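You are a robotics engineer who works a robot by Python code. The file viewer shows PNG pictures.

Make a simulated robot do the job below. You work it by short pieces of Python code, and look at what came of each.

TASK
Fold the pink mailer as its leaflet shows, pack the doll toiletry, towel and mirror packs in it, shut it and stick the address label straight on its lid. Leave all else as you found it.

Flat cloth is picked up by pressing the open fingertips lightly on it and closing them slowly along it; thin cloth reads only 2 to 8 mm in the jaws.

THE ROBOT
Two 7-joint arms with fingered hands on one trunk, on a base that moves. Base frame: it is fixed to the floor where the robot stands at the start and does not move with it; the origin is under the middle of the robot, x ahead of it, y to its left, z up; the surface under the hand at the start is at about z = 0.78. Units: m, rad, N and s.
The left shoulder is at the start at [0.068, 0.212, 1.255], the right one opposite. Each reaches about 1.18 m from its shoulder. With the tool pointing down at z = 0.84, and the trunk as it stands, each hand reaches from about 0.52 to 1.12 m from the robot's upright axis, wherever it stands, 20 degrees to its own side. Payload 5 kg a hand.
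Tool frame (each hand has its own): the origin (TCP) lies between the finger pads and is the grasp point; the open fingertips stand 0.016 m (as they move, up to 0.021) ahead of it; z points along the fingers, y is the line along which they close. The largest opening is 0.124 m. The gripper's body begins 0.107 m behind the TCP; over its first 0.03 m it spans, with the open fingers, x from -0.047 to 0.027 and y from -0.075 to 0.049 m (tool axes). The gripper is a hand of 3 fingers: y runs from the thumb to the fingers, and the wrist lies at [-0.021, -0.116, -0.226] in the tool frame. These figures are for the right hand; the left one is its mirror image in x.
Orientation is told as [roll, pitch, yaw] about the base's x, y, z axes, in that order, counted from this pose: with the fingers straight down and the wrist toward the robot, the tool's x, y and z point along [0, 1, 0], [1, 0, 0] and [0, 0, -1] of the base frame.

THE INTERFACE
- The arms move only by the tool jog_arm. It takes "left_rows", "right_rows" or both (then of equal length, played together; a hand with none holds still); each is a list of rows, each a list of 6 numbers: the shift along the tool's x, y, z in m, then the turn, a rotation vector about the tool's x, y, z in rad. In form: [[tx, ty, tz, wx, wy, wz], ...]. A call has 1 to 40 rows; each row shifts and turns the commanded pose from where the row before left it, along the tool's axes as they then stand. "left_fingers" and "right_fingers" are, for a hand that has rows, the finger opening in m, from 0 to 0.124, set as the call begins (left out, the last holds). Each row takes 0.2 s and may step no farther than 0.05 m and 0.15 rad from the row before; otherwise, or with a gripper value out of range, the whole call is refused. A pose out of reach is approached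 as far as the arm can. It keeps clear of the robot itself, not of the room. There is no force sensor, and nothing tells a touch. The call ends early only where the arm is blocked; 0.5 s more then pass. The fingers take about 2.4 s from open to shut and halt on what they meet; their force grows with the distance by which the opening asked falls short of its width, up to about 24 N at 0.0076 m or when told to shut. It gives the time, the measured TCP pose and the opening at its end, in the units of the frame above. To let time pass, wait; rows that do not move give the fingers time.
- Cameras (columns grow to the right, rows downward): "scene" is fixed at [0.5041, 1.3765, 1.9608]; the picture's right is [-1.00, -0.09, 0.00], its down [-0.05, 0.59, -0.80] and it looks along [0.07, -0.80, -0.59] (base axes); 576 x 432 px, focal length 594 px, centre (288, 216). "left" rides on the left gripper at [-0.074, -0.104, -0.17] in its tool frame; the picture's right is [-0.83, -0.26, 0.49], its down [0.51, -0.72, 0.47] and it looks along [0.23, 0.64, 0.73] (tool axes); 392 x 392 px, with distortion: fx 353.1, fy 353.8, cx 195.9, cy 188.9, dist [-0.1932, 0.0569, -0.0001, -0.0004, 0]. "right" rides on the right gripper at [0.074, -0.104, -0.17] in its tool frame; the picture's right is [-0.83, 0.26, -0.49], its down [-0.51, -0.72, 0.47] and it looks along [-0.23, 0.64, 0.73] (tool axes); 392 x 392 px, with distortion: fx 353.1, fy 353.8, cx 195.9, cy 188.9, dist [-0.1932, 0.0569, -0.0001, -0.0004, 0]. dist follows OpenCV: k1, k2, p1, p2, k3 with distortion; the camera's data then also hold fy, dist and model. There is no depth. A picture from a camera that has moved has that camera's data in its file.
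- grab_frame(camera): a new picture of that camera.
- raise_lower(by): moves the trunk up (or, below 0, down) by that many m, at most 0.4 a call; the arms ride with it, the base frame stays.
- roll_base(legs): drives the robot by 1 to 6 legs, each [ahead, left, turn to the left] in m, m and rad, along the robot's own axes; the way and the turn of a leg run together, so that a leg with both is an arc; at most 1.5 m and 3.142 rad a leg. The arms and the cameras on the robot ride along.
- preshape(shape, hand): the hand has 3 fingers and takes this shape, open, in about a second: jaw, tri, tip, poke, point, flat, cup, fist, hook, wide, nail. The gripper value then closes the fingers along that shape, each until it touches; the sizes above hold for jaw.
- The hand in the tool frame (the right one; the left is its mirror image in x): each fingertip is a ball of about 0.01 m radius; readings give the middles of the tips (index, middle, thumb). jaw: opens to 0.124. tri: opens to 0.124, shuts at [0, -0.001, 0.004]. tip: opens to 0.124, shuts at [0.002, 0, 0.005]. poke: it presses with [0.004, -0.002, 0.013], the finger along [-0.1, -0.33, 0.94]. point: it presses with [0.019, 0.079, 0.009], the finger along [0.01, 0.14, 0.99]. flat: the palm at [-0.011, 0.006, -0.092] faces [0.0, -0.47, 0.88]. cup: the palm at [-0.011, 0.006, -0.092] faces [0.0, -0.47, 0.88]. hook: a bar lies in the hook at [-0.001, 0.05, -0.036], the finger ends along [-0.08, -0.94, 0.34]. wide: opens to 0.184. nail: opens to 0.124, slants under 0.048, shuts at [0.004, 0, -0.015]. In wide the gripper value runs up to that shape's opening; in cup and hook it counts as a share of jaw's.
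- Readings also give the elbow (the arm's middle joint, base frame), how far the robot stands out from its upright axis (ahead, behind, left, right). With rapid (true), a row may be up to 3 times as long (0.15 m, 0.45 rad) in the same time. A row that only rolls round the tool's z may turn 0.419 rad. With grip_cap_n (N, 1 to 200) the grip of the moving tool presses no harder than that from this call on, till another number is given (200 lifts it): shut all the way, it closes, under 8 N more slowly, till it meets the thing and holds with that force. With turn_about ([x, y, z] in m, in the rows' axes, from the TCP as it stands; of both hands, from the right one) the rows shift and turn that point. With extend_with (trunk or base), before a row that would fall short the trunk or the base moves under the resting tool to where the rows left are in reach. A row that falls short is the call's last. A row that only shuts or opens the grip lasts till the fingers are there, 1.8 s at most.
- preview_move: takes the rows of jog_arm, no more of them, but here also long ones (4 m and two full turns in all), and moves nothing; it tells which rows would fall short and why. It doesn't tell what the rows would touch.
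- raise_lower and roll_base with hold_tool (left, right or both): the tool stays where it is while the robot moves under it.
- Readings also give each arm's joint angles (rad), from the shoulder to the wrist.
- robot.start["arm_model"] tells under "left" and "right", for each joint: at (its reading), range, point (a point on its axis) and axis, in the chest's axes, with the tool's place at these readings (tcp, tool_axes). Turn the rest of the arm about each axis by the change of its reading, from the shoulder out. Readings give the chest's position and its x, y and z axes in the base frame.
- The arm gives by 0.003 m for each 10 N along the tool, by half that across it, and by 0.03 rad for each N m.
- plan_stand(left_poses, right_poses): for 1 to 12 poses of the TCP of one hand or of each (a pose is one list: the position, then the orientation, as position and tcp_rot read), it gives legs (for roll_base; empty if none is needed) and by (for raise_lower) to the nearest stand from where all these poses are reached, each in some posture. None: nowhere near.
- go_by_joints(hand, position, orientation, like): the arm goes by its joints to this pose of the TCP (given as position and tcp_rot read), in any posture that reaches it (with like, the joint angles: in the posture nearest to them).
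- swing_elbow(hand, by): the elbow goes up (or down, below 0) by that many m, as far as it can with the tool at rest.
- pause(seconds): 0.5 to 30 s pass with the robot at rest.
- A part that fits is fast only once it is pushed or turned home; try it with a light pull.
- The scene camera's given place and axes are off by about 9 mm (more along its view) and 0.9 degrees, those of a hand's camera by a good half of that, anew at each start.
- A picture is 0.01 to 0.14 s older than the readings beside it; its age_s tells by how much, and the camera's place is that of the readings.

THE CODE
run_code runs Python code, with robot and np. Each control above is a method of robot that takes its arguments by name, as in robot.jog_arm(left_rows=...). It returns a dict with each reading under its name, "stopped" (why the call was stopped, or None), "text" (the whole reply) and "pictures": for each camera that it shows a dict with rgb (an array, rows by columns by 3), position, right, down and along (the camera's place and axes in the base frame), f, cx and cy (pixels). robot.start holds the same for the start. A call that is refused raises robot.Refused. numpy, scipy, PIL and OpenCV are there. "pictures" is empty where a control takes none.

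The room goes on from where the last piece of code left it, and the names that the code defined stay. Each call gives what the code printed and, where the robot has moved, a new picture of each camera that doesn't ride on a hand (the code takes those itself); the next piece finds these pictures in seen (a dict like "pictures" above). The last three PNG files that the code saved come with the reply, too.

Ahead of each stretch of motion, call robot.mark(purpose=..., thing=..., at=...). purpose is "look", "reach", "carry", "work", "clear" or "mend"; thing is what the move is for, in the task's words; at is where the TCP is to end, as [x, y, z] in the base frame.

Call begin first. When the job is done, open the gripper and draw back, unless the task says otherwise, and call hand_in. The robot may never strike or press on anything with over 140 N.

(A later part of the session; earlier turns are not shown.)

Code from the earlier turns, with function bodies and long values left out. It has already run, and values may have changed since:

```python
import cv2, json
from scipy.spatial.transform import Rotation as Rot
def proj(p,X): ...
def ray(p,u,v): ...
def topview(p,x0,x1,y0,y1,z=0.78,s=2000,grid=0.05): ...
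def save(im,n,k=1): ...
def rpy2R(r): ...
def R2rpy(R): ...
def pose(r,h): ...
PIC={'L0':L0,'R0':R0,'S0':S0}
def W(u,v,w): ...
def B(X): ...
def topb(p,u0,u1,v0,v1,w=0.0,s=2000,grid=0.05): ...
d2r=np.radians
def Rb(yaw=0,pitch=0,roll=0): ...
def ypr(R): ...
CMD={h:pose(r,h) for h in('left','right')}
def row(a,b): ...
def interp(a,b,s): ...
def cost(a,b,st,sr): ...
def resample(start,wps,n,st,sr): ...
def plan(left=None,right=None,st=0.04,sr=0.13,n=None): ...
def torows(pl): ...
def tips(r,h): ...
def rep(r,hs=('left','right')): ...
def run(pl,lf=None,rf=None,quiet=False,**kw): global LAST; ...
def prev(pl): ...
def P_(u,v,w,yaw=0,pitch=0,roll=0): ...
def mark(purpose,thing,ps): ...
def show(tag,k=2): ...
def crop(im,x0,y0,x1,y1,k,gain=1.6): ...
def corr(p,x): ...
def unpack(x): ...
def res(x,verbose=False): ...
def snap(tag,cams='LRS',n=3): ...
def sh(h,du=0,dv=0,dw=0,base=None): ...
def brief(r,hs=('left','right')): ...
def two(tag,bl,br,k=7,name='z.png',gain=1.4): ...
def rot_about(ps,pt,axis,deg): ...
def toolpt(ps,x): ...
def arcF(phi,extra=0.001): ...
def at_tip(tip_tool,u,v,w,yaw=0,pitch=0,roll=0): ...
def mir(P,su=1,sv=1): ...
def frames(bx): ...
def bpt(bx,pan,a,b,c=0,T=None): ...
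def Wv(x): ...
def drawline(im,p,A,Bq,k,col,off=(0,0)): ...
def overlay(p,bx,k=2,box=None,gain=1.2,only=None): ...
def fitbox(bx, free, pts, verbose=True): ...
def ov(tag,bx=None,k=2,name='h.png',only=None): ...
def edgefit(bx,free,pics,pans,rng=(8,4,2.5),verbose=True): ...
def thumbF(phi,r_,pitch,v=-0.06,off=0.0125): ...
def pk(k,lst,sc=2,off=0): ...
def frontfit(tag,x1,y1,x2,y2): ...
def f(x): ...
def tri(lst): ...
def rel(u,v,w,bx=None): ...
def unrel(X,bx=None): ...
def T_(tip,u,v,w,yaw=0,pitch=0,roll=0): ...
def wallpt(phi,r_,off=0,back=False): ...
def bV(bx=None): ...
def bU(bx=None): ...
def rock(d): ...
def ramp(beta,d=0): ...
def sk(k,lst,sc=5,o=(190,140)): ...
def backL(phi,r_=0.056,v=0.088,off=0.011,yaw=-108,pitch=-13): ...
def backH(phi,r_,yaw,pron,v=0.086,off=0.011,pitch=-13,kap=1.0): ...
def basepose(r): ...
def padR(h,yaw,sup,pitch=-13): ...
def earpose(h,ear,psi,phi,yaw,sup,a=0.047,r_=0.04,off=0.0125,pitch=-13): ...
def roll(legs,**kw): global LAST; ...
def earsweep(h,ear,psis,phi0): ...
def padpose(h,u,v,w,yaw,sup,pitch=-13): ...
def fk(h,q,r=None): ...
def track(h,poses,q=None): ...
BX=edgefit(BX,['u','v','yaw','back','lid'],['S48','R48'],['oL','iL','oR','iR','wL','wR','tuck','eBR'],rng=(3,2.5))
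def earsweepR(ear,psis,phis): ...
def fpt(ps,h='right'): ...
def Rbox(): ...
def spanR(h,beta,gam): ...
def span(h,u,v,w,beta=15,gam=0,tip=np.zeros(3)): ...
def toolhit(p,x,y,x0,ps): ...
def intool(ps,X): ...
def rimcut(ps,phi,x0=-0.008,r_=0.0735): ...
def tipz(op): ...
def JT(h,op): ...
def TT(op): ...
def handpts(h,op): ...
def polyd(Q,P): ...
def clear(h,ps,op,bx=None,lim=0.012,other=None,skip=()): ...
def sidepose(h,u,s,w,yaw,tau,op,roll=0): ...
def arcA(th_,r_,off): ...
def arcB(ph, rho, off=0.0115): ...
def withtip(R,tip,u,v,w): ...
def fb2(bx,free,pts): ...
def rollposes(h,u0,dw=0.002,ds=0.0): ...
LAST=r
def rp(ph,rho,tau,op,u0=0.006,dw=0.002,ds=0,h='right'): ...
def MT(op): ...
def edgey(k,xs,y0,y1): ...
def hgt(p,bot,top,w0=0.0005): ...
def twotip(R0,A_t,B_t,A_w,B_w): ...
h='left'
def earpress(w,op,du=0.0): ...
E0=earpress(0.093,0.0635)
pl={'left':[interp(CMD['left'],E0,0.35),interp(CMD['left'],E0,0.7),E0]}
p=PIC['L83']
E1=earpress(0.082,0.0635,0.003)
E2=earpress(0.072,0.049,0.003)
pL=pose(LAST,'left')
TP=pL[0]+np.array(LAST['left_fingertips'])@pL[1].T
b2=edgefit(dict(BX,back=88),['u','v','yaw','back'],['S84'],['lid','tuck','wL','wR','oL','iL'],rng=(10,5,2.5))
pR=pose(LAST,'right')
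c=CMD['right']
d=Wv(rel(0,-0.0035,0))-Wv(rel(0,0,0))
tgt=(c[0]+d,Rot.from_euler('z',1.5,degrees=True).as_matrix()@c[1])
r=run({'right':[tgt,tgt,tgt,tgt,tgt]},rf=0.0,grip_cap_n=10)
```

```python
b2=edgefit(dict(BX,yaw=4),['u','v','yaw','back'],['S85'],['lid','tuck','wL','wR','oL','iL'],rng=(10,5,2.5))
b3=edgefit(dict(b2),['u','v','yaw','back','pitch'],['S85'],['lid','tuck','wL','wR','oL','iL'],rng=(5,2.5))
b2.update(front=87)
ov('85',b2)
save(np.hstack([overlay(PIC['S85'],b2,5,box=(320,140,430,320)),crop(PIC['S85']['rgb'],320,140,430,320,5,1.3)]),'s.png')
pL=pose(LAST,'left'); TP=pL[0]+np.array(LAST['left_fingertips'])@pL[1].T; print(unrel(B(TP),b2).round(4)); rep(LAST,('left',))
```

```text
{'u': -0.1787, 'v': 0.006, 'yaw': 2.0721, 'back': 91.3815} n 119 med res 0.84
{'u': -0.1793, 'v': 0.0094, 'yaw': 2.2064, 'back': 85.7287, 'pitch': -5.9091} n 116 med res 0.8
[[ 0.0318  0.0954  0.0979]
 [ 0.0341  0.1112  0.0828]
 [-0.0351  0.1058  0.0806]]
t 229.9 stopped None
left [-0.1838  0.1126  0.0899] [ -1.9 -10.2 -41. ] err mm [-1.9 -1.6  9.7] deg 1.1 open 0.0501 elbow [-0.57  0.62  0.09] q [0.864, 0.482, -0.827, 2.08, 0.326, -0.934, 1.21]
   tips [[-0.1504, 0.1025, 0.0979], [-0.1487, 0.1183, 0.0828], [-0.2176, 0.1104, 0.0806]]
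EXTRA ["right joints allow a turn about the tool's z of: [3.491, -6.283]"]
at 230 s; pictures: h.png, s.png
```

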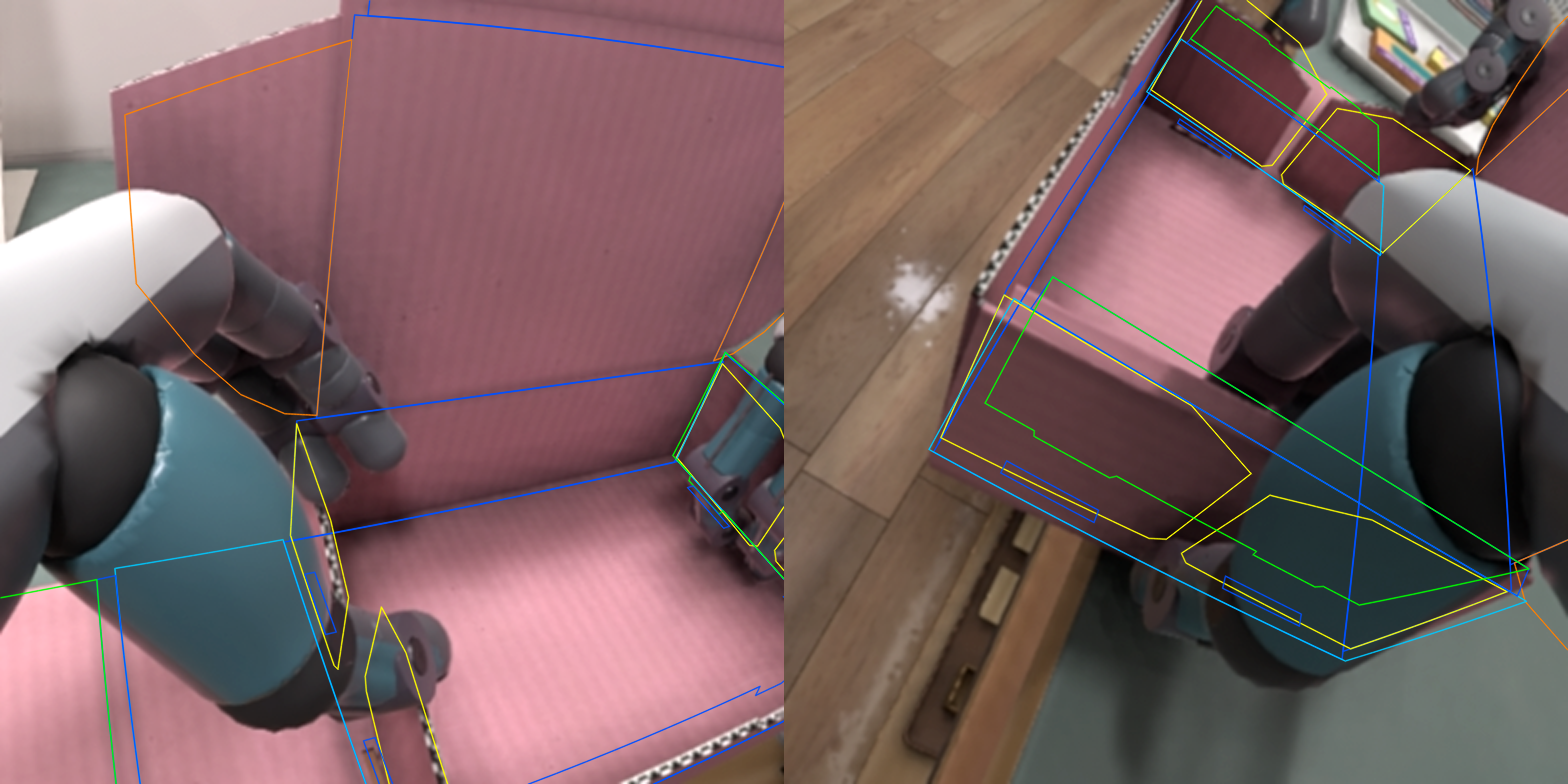

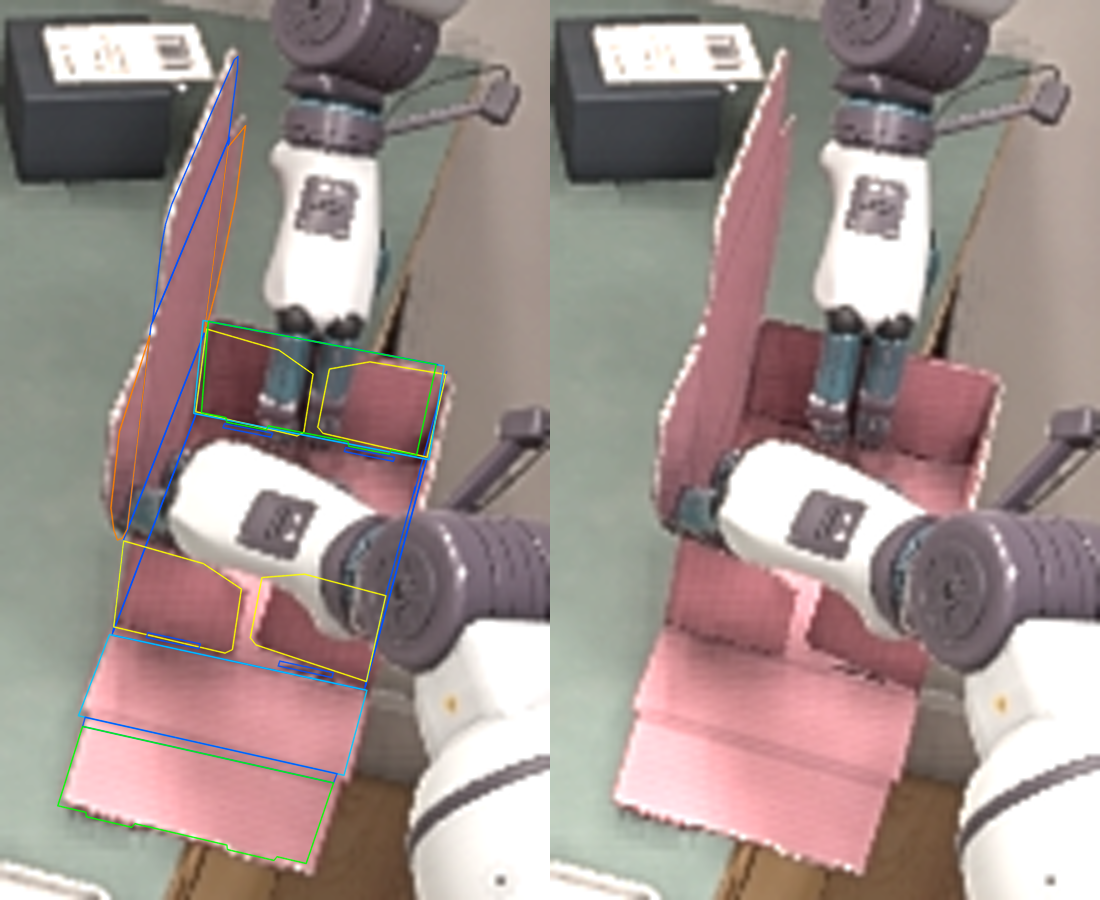

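```python
save(np.hstack([crop(PIC['L85']['rgb'],0,0,392,392,3,1.6)]),'a.png')
save(np.hstack([crop(PIC['R85']['rgb'],0,0,392,392,3,1.6)]),'b.png')
```

```text
at 230 s; pictures: a.png, b.png
```

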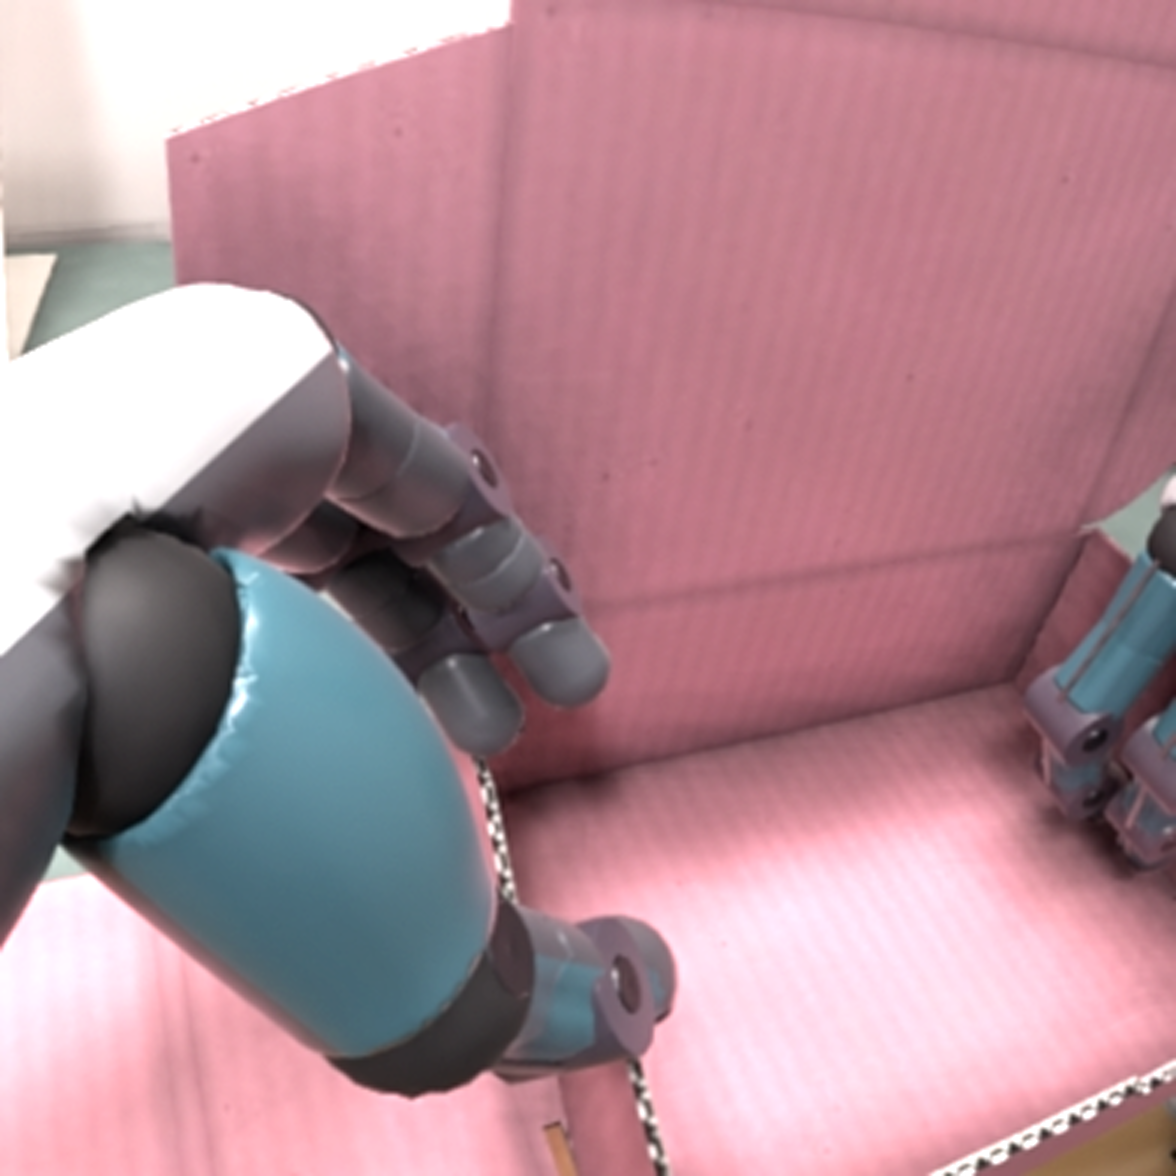

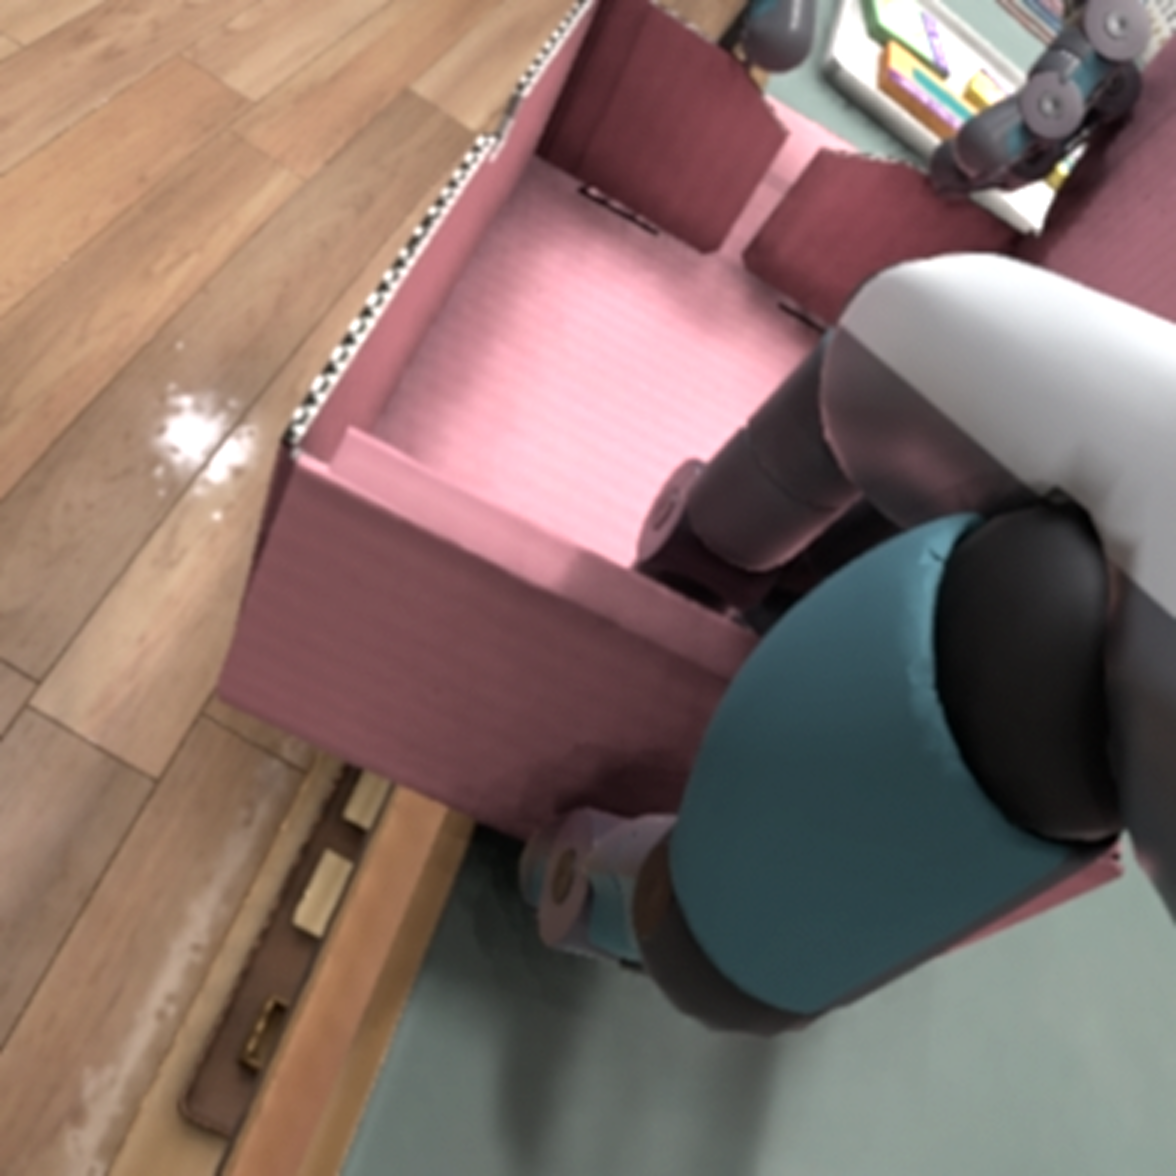

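```python
pts=pk('R85',[('oR',-0.0775,-0.116,219,690),('oR',-0.0775,-0.1895,294,460),('oR',0.0775,-0.1895,1120,870),('front',-0.1495,-0.113,290,436),('base',-0.076,0.113,535,152),('base',-0.056,0.1093,580,190),('base',-0.024,0.1093,657,231),('eFL',-0.1313,0.185,788,130),('eBL',0.1313,0.185,820,150),('eBL',0.084,0.185,745,258)],sc=3)
pts+=pk('L85',[('wL',0.2683,0.1685,167,138),('wL',0.29,0.105,510,28),('base',0.075,-0.109,1015,680),('lid',0.1485,-0.105,1082,534)],sc=3)
b3=fitbox(dict(b2,pitch=-3,w=0.001,back=88),['u','v','w','yaw','pitch','back','front','lid','oR'],pts)
```

```text
{'u': -0.1792, 'v': 0.008, 'w': 0.0001, 'yaw': 2.7578, 'pitch': -5.1236, 'back': 90.7795, 'front': 86.9631, 'lid': -8.9693, 'oR': 89.6431} res [-0.3 -0.8  0.3  0.4 -1.1 -0.1 -0.1  0.8 -0.5  0.9  0.8 -0.7  2.1  0.8  2.5 -0.6 -0.8 -0.9 -0.4 -1.6  0.7 -0.2  0.4 -2.  -3.5  1.3 -0.7  1.4]
at 230 s; pictures: none, as the robot has not moved
```

```python
BX.update(u=-0.178,v=0.008,yaw=2.6,back=90.5,front=87,lid=0)
h='left'; op=0.102; pR=pose(LAST,'right')
c=CMD['left']; L0=sh('left',-0.002,0,0.018,c); L1=sh('left',-0.004,0,0.036,c)
HV=span('left',0.0515,-0.1105,0.101,50,1,MT(op))
U3=span('left',0.04,0.05,0.118,48,2,MT(op)); U2=span('left',0.05,-0.075,0.118,49,1,MT(op))
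PB=resample(L1,[U3,U2,HV],8,0.04,0.13)
for i,p in enumerate(PB): 
    o=min(op,0.05+0.0104*i); print(np.round(unrel(B(p[0]+p[1]@MT(o))),3),clear(h,p,o,other=(pR,0.008),lim=0.015))
r=prev({'left':[L0,L1]+PB}); assert 'every row' in r['text']
mark('reach','top of the right wall of the mailer',HV)
rd=sh('right',0,0,-0.0015)
r=run({'left':[L0,L1],'right':[CMD['right'],rd]},quiet=True)
r=run({'left':PB},lf=op); print(r['right_fingertips']); rep(r,('right',))
snap('86',n=6)
b2=edgefit(dict(BX),['u','v','yaw','back'],['S86'],['lid','tuck','wL','wR','oL','iL'],rng=(8,4,2.5))
save(np.hstack([overlay(PIC['S86'],b2,6,box=(320,150,440,310)),crop(PIC['R86']['rgb'],40,90,232,282,5,2.0)]),'s.png')
pL=pose(LAST,'left'); print(B(pL[0]+np.array(LAST['left_fingertips'])@pL[1].T).round(4))
```

```text
[0.026 0.086 0.112] 
[0.022 0.059 0.117] 
[0.026 0.031 0.118] 
[0.034 0.002 0.118] 
[ 0.041 -0.027  0.118] mid-lid:15 idxT-OTHERmid:19
[ 0.049 -0.056  0.118] idxT-OTHERpalm:9 mid-lid:9
[ 0.05  -0.084  0.114] mid-lid:7 idxT-OTHERpalm:8 idxT-wR:12
[ 0.051 -0.111  0.101] mid-lid:6 idx-wR:7 midT-iR:8 midT-bR:8 mid-OTHERpalm:13 midT-oR:13
every row is in reach
left fingertips at the last pose, as now bent (base frame): [[0.353, -0.22, 0.895], [0.357, -0.203, 0.88], [0.287, -0.198, 0.891]]
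t 234.0 stopped None
left [-0.1843 -0.1147  0.1131] [  1.9  -0.3 -39.7] err mm [-2.3 -3.6 -1.6] deg 0.6 open 0.1017 elbow [-0.48  0.4   0.09] q [1.026, 0.012, -0.984, 1.806, 0.145, -1.25, 1.396]
   tips [[-0.1232, -0.1231, 0.1152], [-0.123, -0.1031, 0.099], [-0.2461, -0.1199, 0.1092]]
EXTRA ["left joints allow a turn about the tool's z of: [6.283, -1.222]"]
[[0.008, 0.0133, 0.0039], [-0.0161, 0.0141, 0.0039], [-0.0003, -0.0119, 0.002]]
t 234.0 stopped None
right [-0.1771 -0.1061  0.0208] [91.9 -1.1 -0.2] err mm [-2.5  0.4  0.6] deg 0.2 open 0.0123 elbow [-0.4  -0.31  0.6 ] q [-0.681, 2.409, 0.246, 1.641, 0.082, 0.663, 0.991]
   tips [[-0.1855, -0.093, 0.0171], [-0.1614, -0.0914, 0.0172], [-0.1764, -0.1179, 0.0186]]
EXTRA ["left joints allow a turn about the tool's z of: [6.283, -1.222]"]
{'u': -0.1786, 'v': 0.0099, 'yaw': 2.4282, 'back': 88.4783} n 107 med res 0.3
[[-0.1232 -0.1231  0.1152]
 [-0.123  -0.1031  0.099 ]
 [-0.2461 -0.1199  0.1092]]
at 234 s; pictures: scene, s.png
```

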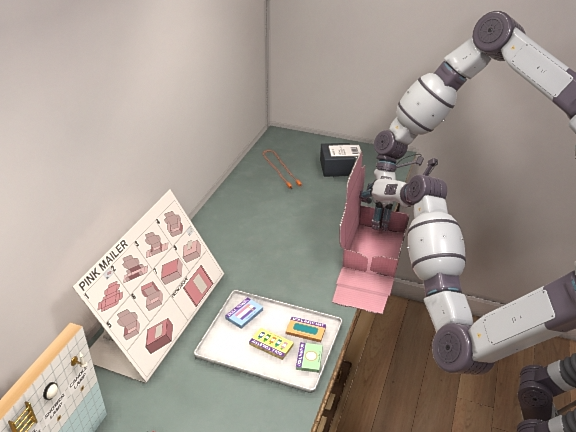

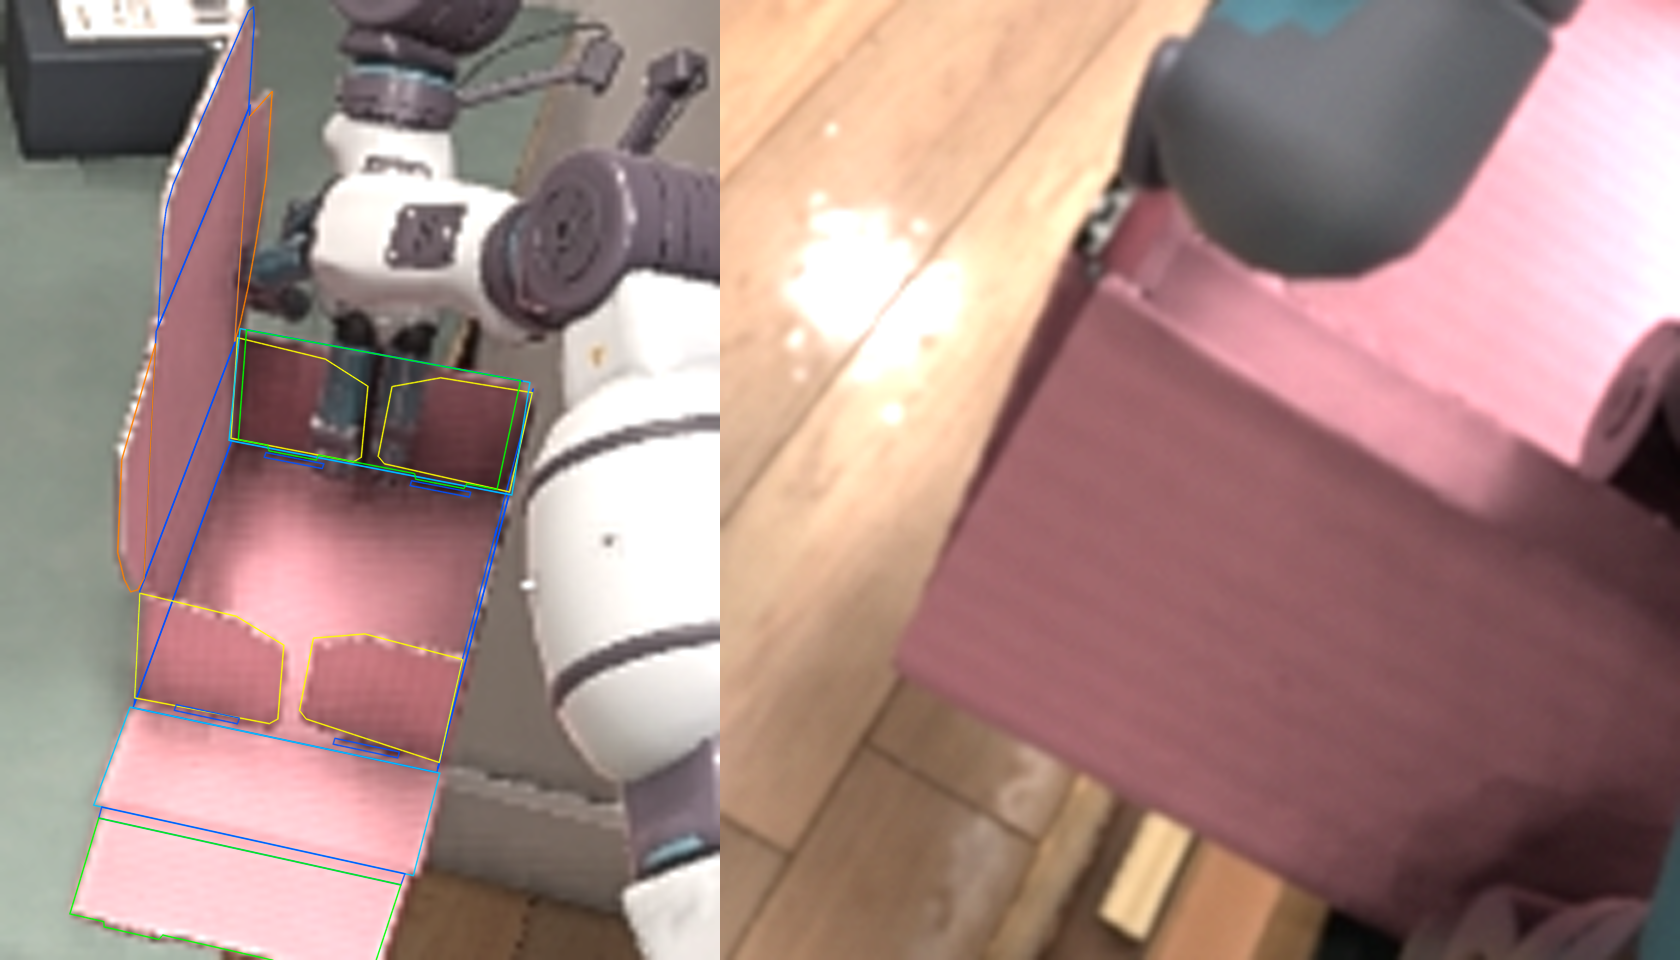

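```python
BX.update(b2); BX['v']=0.0088
c=CMD['left']
P=[sh('left',0,0.0025,-0.008,c),sh('left',0,0.0025,-0.015,c),sh('left',0,0.0025,-0.021,c),sh('left',0,0.003,-0.025,c)]
mark('work','press the top of the right wall down so its tabs click in',P[-1])
r=run({'left':P}); print(r['left_fingertips'],r['right_fingertips']); rep(r,('right',))
snap('87',n=8)
save(np.hstack([crop(PIC['R86']['rgb'],60,110,220,260,5,2.0),crop(PIC['R87']['rgb'],60,110,220,260,5,2.0)]),'b.png')
save(np.hstack([crop(PIC['S86']['rgb'],345,185,415,245,12,1.7),crop(PIC['S87']['rgb'],345,185,415,245,12,1.7)]),'s.png')
for t in ['86','87']: print(t,edgey('S'+t,[371,372],204,211).round(2))
```

```text
t 235.3 stopped None
left [-0.1852 -0.11    0.0959] [  1.8  -1.8 -40. ] err mm [-3.1 -1.8  6.2] deg 1.8 open 0.1011 elbow [-0.5   0.41  0.08] q [0.998, 0.03, -0.993, 1.798, 0.113, -1.192, 1.388]
   tips [[-0.1242, -0.1185, 0.0996], [-0.1246, -0.1012, 0.0877], [-0.2468, -0.115, 0.0904]]
EXTRA ["left joints allow a turn about the tool's z of: [6.283, -1.222]"]
[[-0.0091, 0.0608, 0.0053], [0.0118, 0.0605, 0.0033], [-0.0002, -0.0619, 0.0047]] [[0.008, 0.0133, 0.0039], [-0.0155, 0.0139, 0.0042], [-0.0003, -0.0119, 0.002]]
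t 235.3 stopped None
right [-0.1772 -0.1058  0.0211] [91.9 -1.1 -0.2] err mm [-2.6  0.7  0.9] deg 0.3 open 0.011 elbow [-0.4  -0.31  0.6 ] q [-0.684, 2.409, 0.248, 1.639, 0.082, 0.661, 0.991]
   tips [[-0.1856, -0.0927, 0.0174], [-0.1621, -0.0913, 0.0172], [-0.1765, -0.1176, 0.0189]]
EXTRA ["left joints allow a turn about the tool's z of: [6.283, -1.222]"]
86 [207.54 207.59]
87 [207.62 207.89]
at 235 s; pictures: scene, b.png, s.png
```

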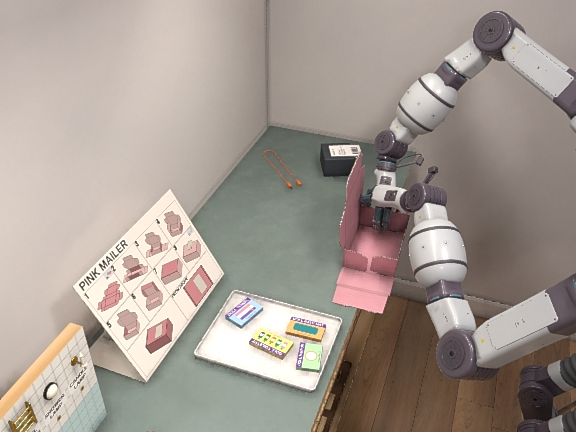

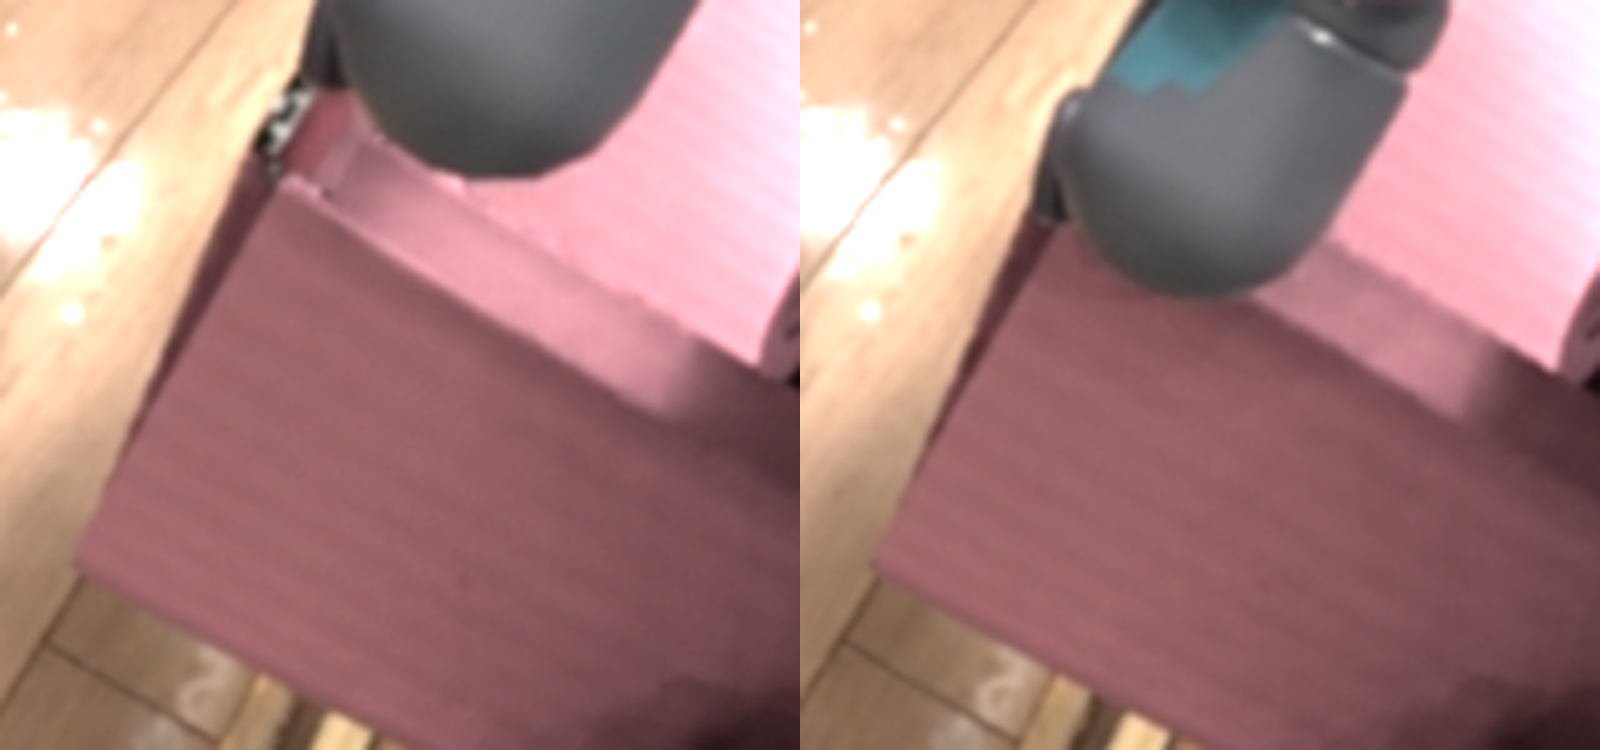

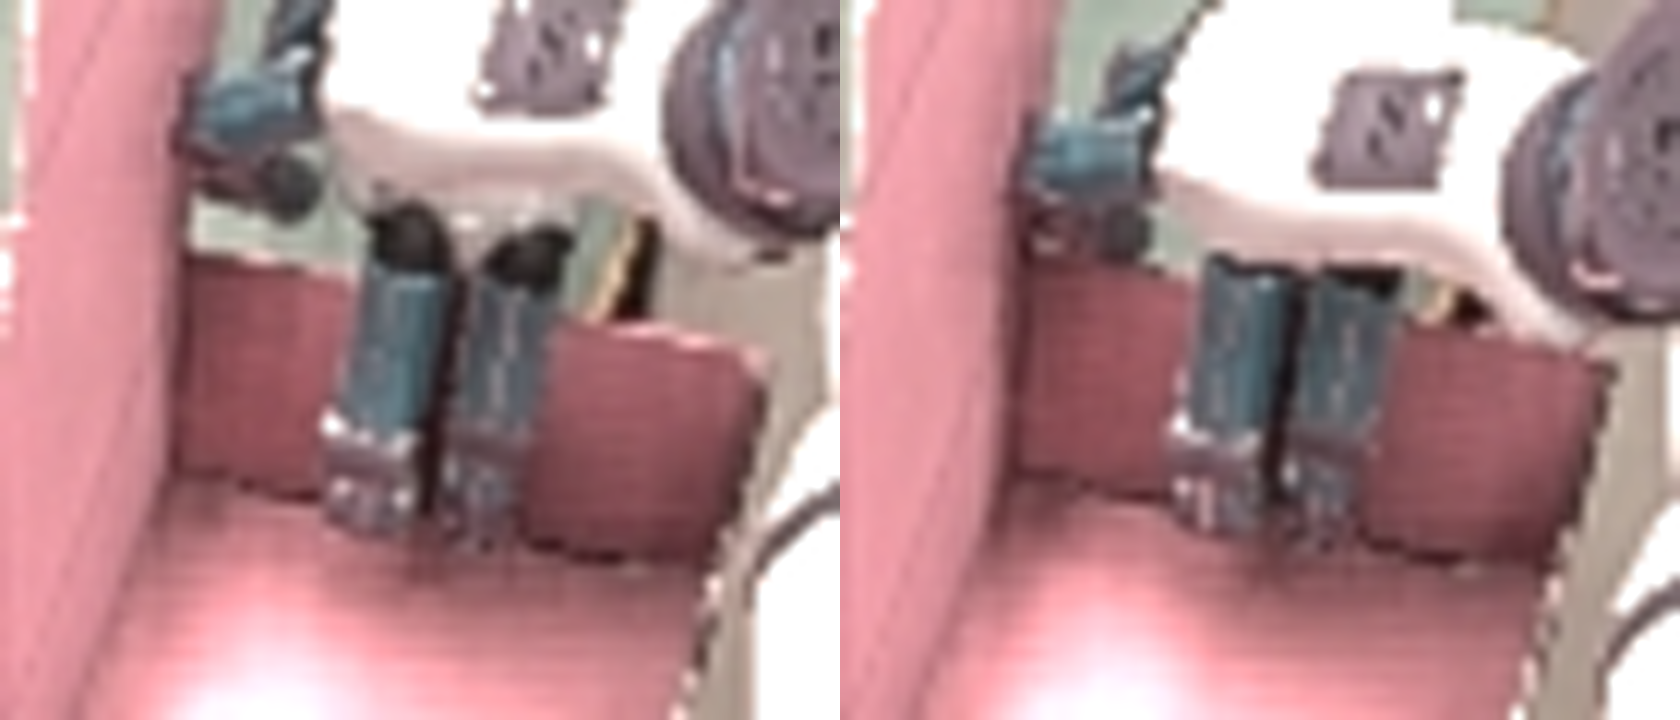

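```python
pL=pose(LAST,'left'); TP=pL[0]+np.array(LAST['left_fingertips'])@pL[1].T
p=PIC['R87']; im=crop(p['rgb'],60,90,240,260,6,2.0)
c=proj(p,TP[2]); d=(TP[2]-p['position'])@p['along']; rr=0.01*353/d
cv2.circle(im,(int((c[0]-60)*6),int((c[1]-90)*6)),int(rr*6),(0,255,0),1)
for v_,w_,col in((-0.1173,0.0745,(255,255,0)),(-0.1095,0.079,(0,255,255)),(-0.1173,0.0,(255,255,0))):
    drawline(im,p,Wv(rel(-0.0775,v_,w_)),Wv(rel(0.03,v_,w_)),6,col,(60,90))
save(im,'a.png'); print(unrel(B(TP)).round(4),c,rr)
p=PIC['S87']; im=crop(p['rgb'],350,190,390,220,24,1.7); c=proj(p,TP[1]); cv2.circle(im,(int((c[0]-350)*24),int((c[1]-190)*24)),int(0.01*594/1.95*24),(0,255,0),1)
drawline(im,p,Wv(rel(0.073,-0.1105,0.079)),Wv(rel(0.0,-0.1105,0.079)),24,(0,255,255),(350,190)); save(im,'s.png')
```

```text
[[ 0.049  -0.1295  0.0996]
 [ 0.0493 -0.1122  0.0877]
 [-0.0734 -0.1208  0.0904]] [142.4603 139.4398] 26.8655800367656
at 235 s; pictures: a.png, s.png
```

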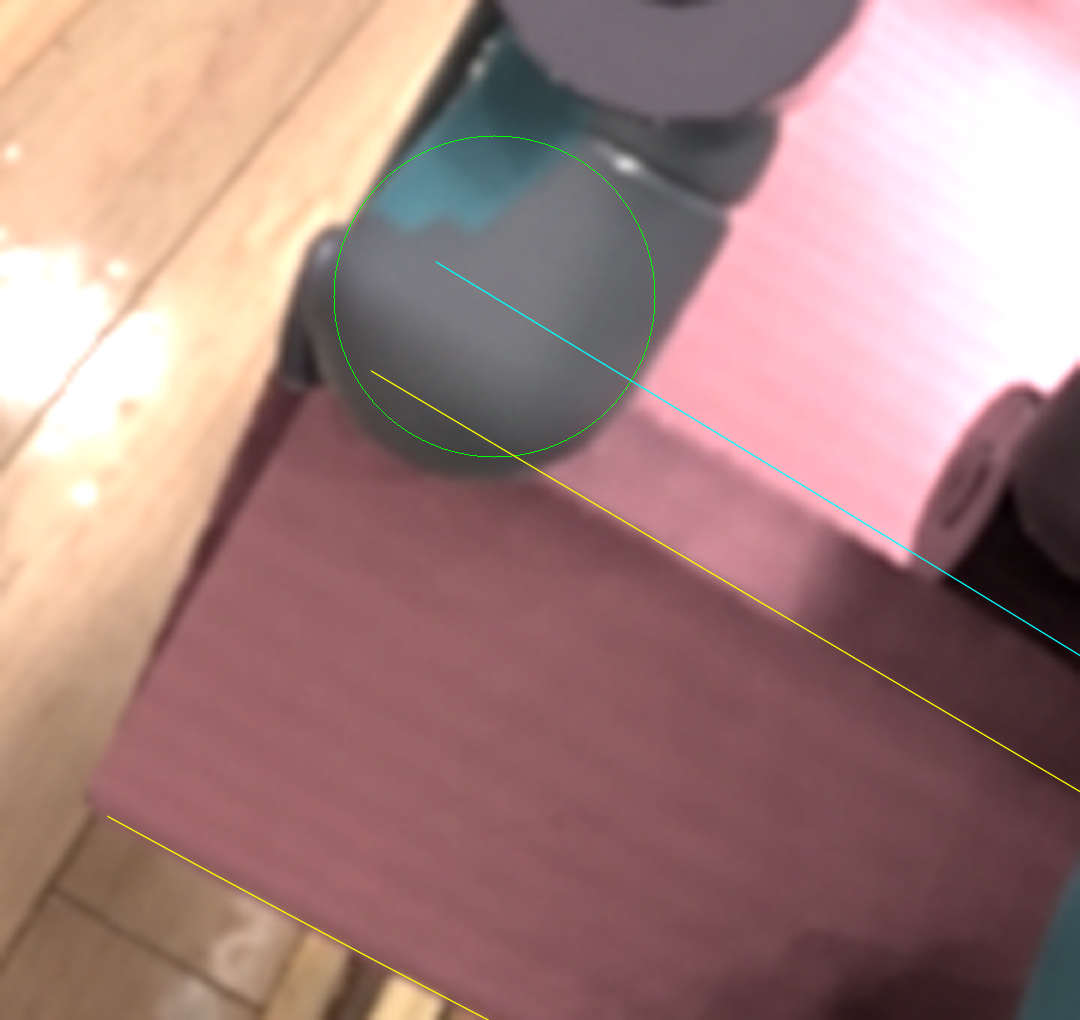

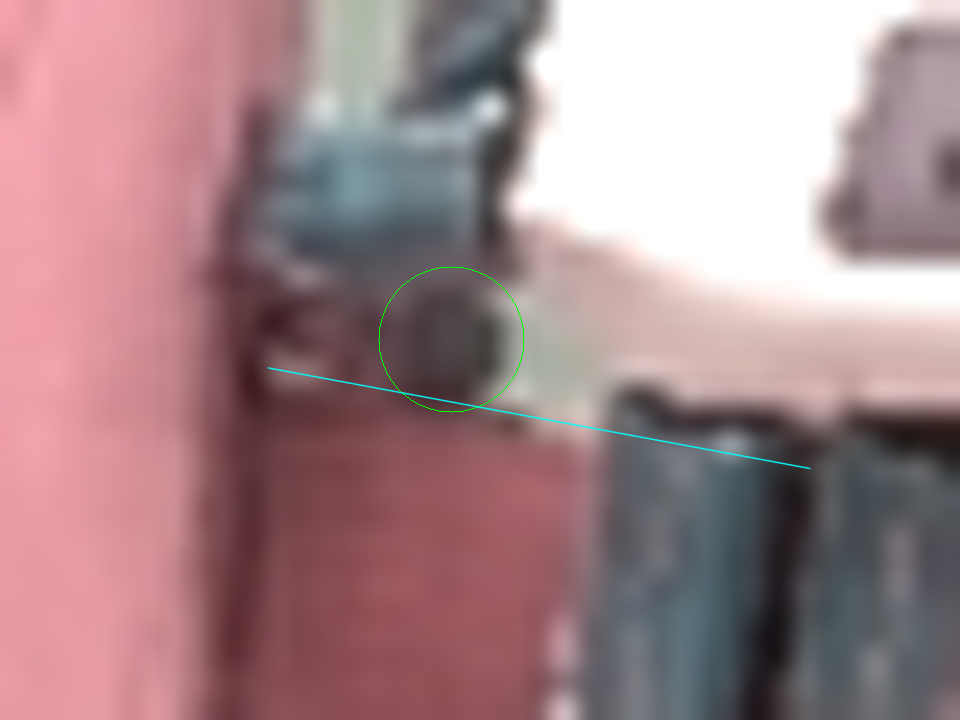

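```python
c=CMD['left']; tipw=c[0]+c[1]@MT(op)
def rotp(ps,pt,axis,deg):
    Q=Rot.from_rotvec(np.asarray(axis)/np.linalg.norm(axis)*d2r(deg)).as_matrix(); return (pt+Q@(ps[0]-pt),Q@ps[1])
bVv=Wv(rel(0,1,0))-Wv(rel(0,0,0)); bUv=Wv(rel(1,0,0))-Wv(rel(0,0,0))
c2=rotp(c,tipw,bVv,2.5); print('thumb dz',((c2[0]+c2[1]@TT(op))-(c[0]+c[1]@TT(op))).round(4))
P=[sh('left',0,0.001,-0.003,interp(c,c2,0.5)),sh('left',0,0.002,-0.006,c2),sh('left',0,0.0025,-0.010,c2)]
mark('work','press the top of the right wall down so its tabs click in',P[-1])
r=run({'left':P}); print(r['left_fingertips'],r['right_fingertips']); rep(r,('right',))
snap('88',n=8)
save(np.hstack([crop(PIC['R87']['rgb'],60,110,220,260,5,2.0),crop(PIC['R88']['rgb'],60,110,220,260,5,2.0)]),'b.png')
save(np.hstack([crop(PIC['S87']['rgb'],345,185,415,245,12,1.7),crop(PIC['S88']['rgb'],345,185,415,245,12,1.7)]),'s.png')
for t in ['86','87','88']: print(t,edgey('S'+t,[371,372],204,211).round(2))
```

```text
thumb dz [ 0.0006 -0.0001  0.0053]
t 236.5 stopped None
left [-0.1848 -0.1106  0.0958] [  1.1  -1.1 -40.5] err mm [-3.4 -5.  13.5] deg 3.6 open 0.1018 elbow [-0.49  0.42  0.08] q [1.007, 0.038, -0.993, 1.796, 0.143, -1.183, 1.391]
   tips [[-0.1238, -0.1198, 0.0988], [-0.1237, -0.1039, 0.0852], [-0.2465, -0.115, 0.0912]]
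EXTRA ["left joints allow a turn about the tool's z of: [6.283, -1.222]"]
[[-0.0091, 0.0608, 0.0053], [0.0118, 0.061, 0.0054], [-0.0002, -0.0619, 0.0047]] [[0.008, 0.0133, 0.0039], [-0.0155, 0.0139, 0.0042], [-0.0003, -0.0119, 0.002]]
t 236.5 stopped None
right [-0.1774 -0.1059  0.0212] [91.9 -1.1 -0.3] err mm [-2.9  0.6  1. ] deg 0.4 open 0.0107 elbow [-0.4  -0.31  0.6 ] q [-0.688, 2.409, 0.25, 1.637, 0.082, 0.661, 0.99]
   tips [[-0.1859, -0.0928, 0.0175], [-0.1624, -0.0914, 0.0174], [-0.1767, -0.1177, 0.019]]
EXTRA ["left joints allow a turn about the tool's z of: [6.283, -1.222]"]
86 [207.54 207.59]
87 [207.62 207.89]
88 [207.7  207.91]
at 236 s; pictures: scene, b.png, s.png
```

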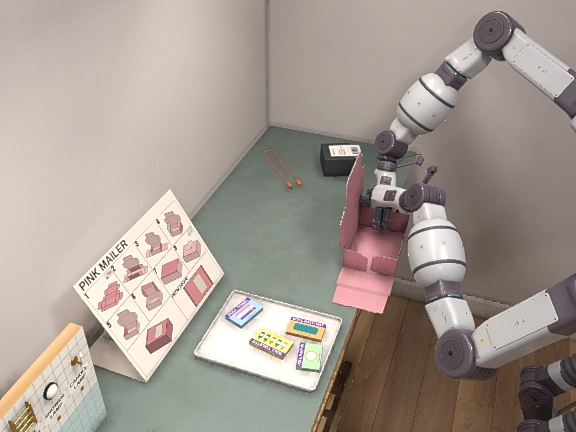

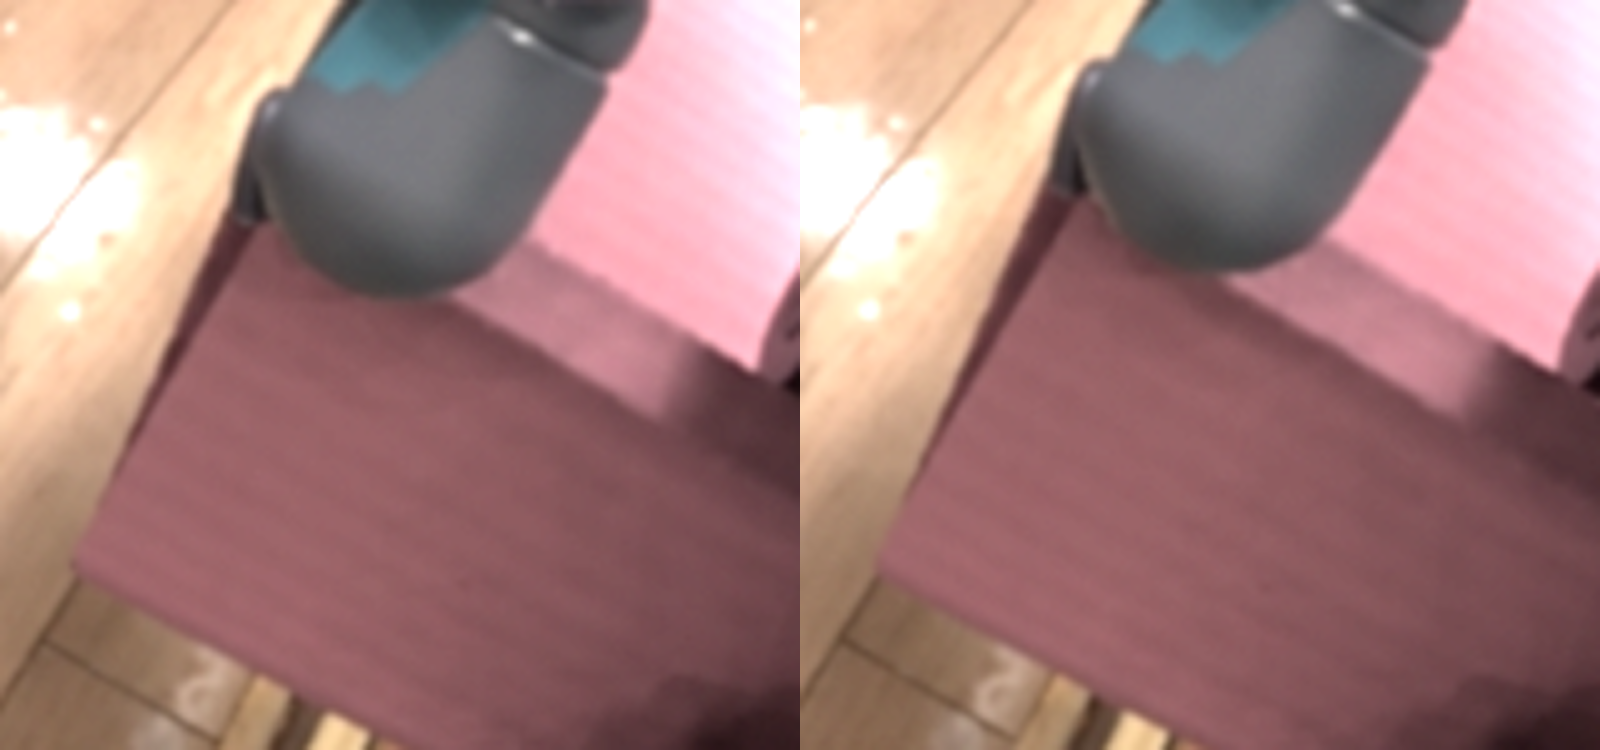

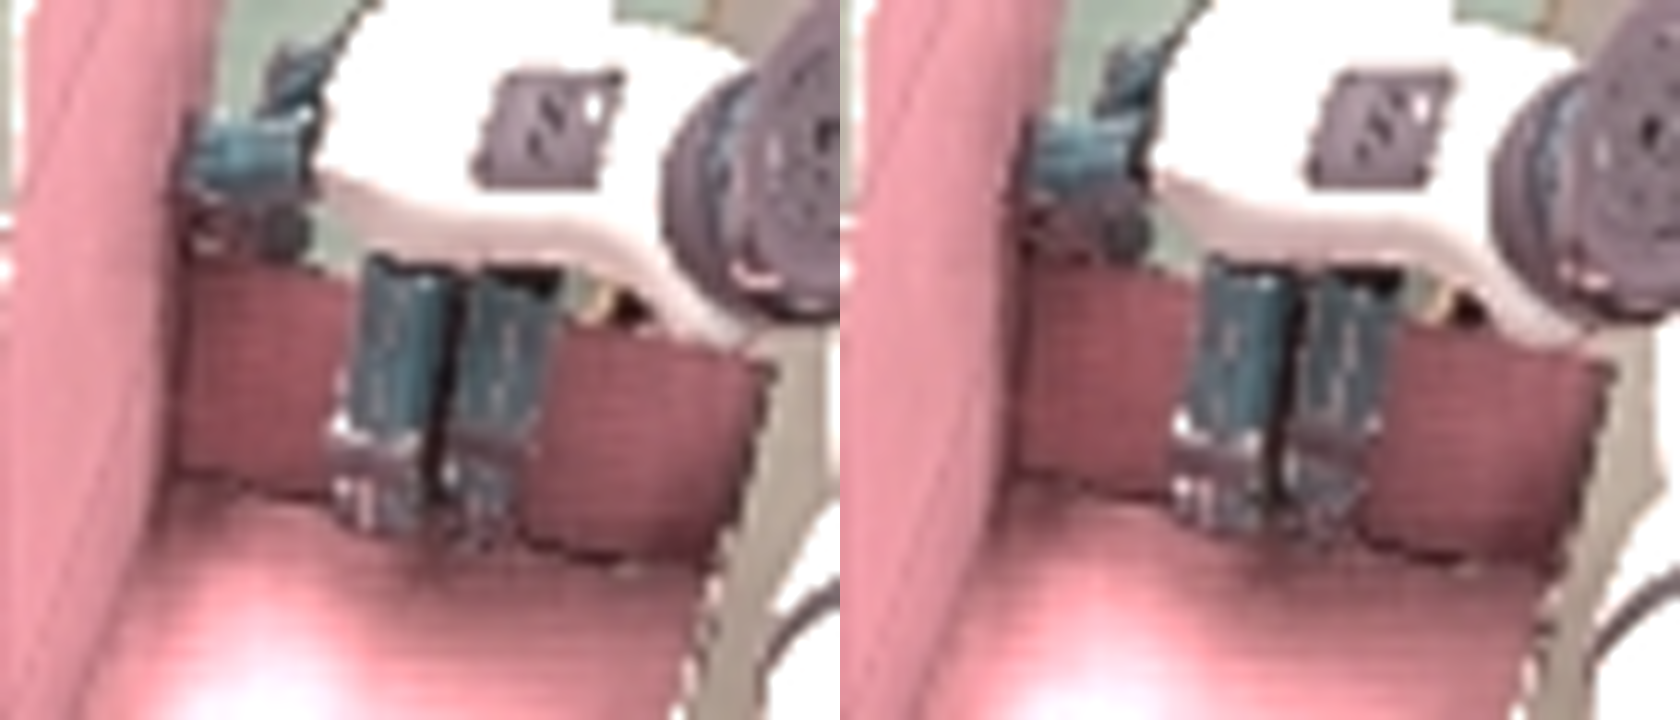

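```python
cH=CMD['left']
cLo=sh('left',0,-0.002,0.018,rotp(cH,cH[0]+cH[1]@MT(op),bVv,-2.5))
mark('work','press the right inner wall out and its top down so the tabs click in',cH)
r=run({'left':[interp(cH,cLo,0.5),cLo,cLo,cLo,cLo,cLo],'right':[CMD['right']]*6},rf=0.0,grip_cap_n=200); print(r['left_fingertips'],r['right_fingertips'])
snap('89',n=8,cams='SR')
r=run({'left':[interp(cLo,cH,0.4),interp(cLo,cH,0.8),cH]}); print(r['left_fingertips'],r['right_fingertips'])
snap('90',n=8)
save(np.hstack([crop(PIC['R89']['rgb'],60,110,220,260,5,2.0),crop(PIC['R90']['rgb'],60,110,220,260,5,2.0)]),'b.png')
save(np.hstack([crop(PIC['S89']['rgb'],345,185,415,245,12,1.7),crop(PIC['S90']['rgb'],345,185,415,245,12,1.7)]),'s.png')
for t in ['86','87','88','89','90']: print(t,edgey('S'+t,[371,372],204,211).round(2))
```

```text
t 238.2 stopped None
left [-0.1841 -0.112   0.1004] [  1.2  -1.5 -40. ] err mm [-2.1 -4.3  2.7] deg 1.6 open 0.1019 elbow [-0.49  0.41  0.08] q [1.011, 0.031, -0.995, 1.805, 0.133, -1.203, 1.388]
   tips [[-0.1232, -0.1211, 0.1038], [-0.1236, -0.0995, 0.086], [-0.2458, -0.1164, 0.0953]]
right [-0.1776 -0.1042  0.0202] [92.2 -1.4 -0.2] err mm [-3.   2.2 -0. ] deg 0.5 open 0.008 elbow [-0.4  -0.31  0.6 ] q [-0.684, 2.409, 0.25, 1.639, 0.082, 0.665, 0.99]
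   tips [[-0.1861, -0.0907, 0.0152], [-0.1626, -0.0897, 0.0164], [-0.1775, -0.1142, 0.0178]]
EXTRA ["left joints allow a turn about the tool's z of: [6.283, -1.222]", "right joints allow a turn about the tool's z of: [1.745, -2.443]"]
[[-0.0091, 0.0608, 0.0053], [0.0189, 0.0603, 0.0051], [-0.0002, -0.0619, 0.0047]] [[0.008, 0.0137, 0.0053], [-0.0155, 0.0139, 0.0042], [0.0003, -0.01, 0.0022]]
t 239.4 stopped None
left [-0.1829 -0.1066  0.0943] [  1.5  -1.5 -40.6] err mm [-1.5 -1.  12. ] deg 4.0 open 0.1005 elbow [-0.5   0.41  0.08] q [0.997, 0.038, -0.986, 1.798, 0.131, -1.183, 1.386]
   tips [[-0.122, -0.1153, 0.0978], [-0.1229, -0.0998, 0.0859], [-0.2446, -0.1114, 0.0893]]
EXTRA ["left joints allow a turn about the tool's z of: [6.283, -1.222]"]
[[-0.0091, 0.0608, 0.0053], [0.0104, 0.06, 0.0042], [-0.0002, -0.0619, 0.0047]] [[0.008, 0.0114, 0.0047], [-0.0155, 0.0139, 0.0042], [-0.0013, -0.0109, 0.0017]]
86 [207.54 207.59]
87 [207.62 207.89]
88 [207.7  207.91]
89 [208.17 208.26]
90 [208.31 208.5 ]
at 239 s; pictures: scene, b.png, s.png
```

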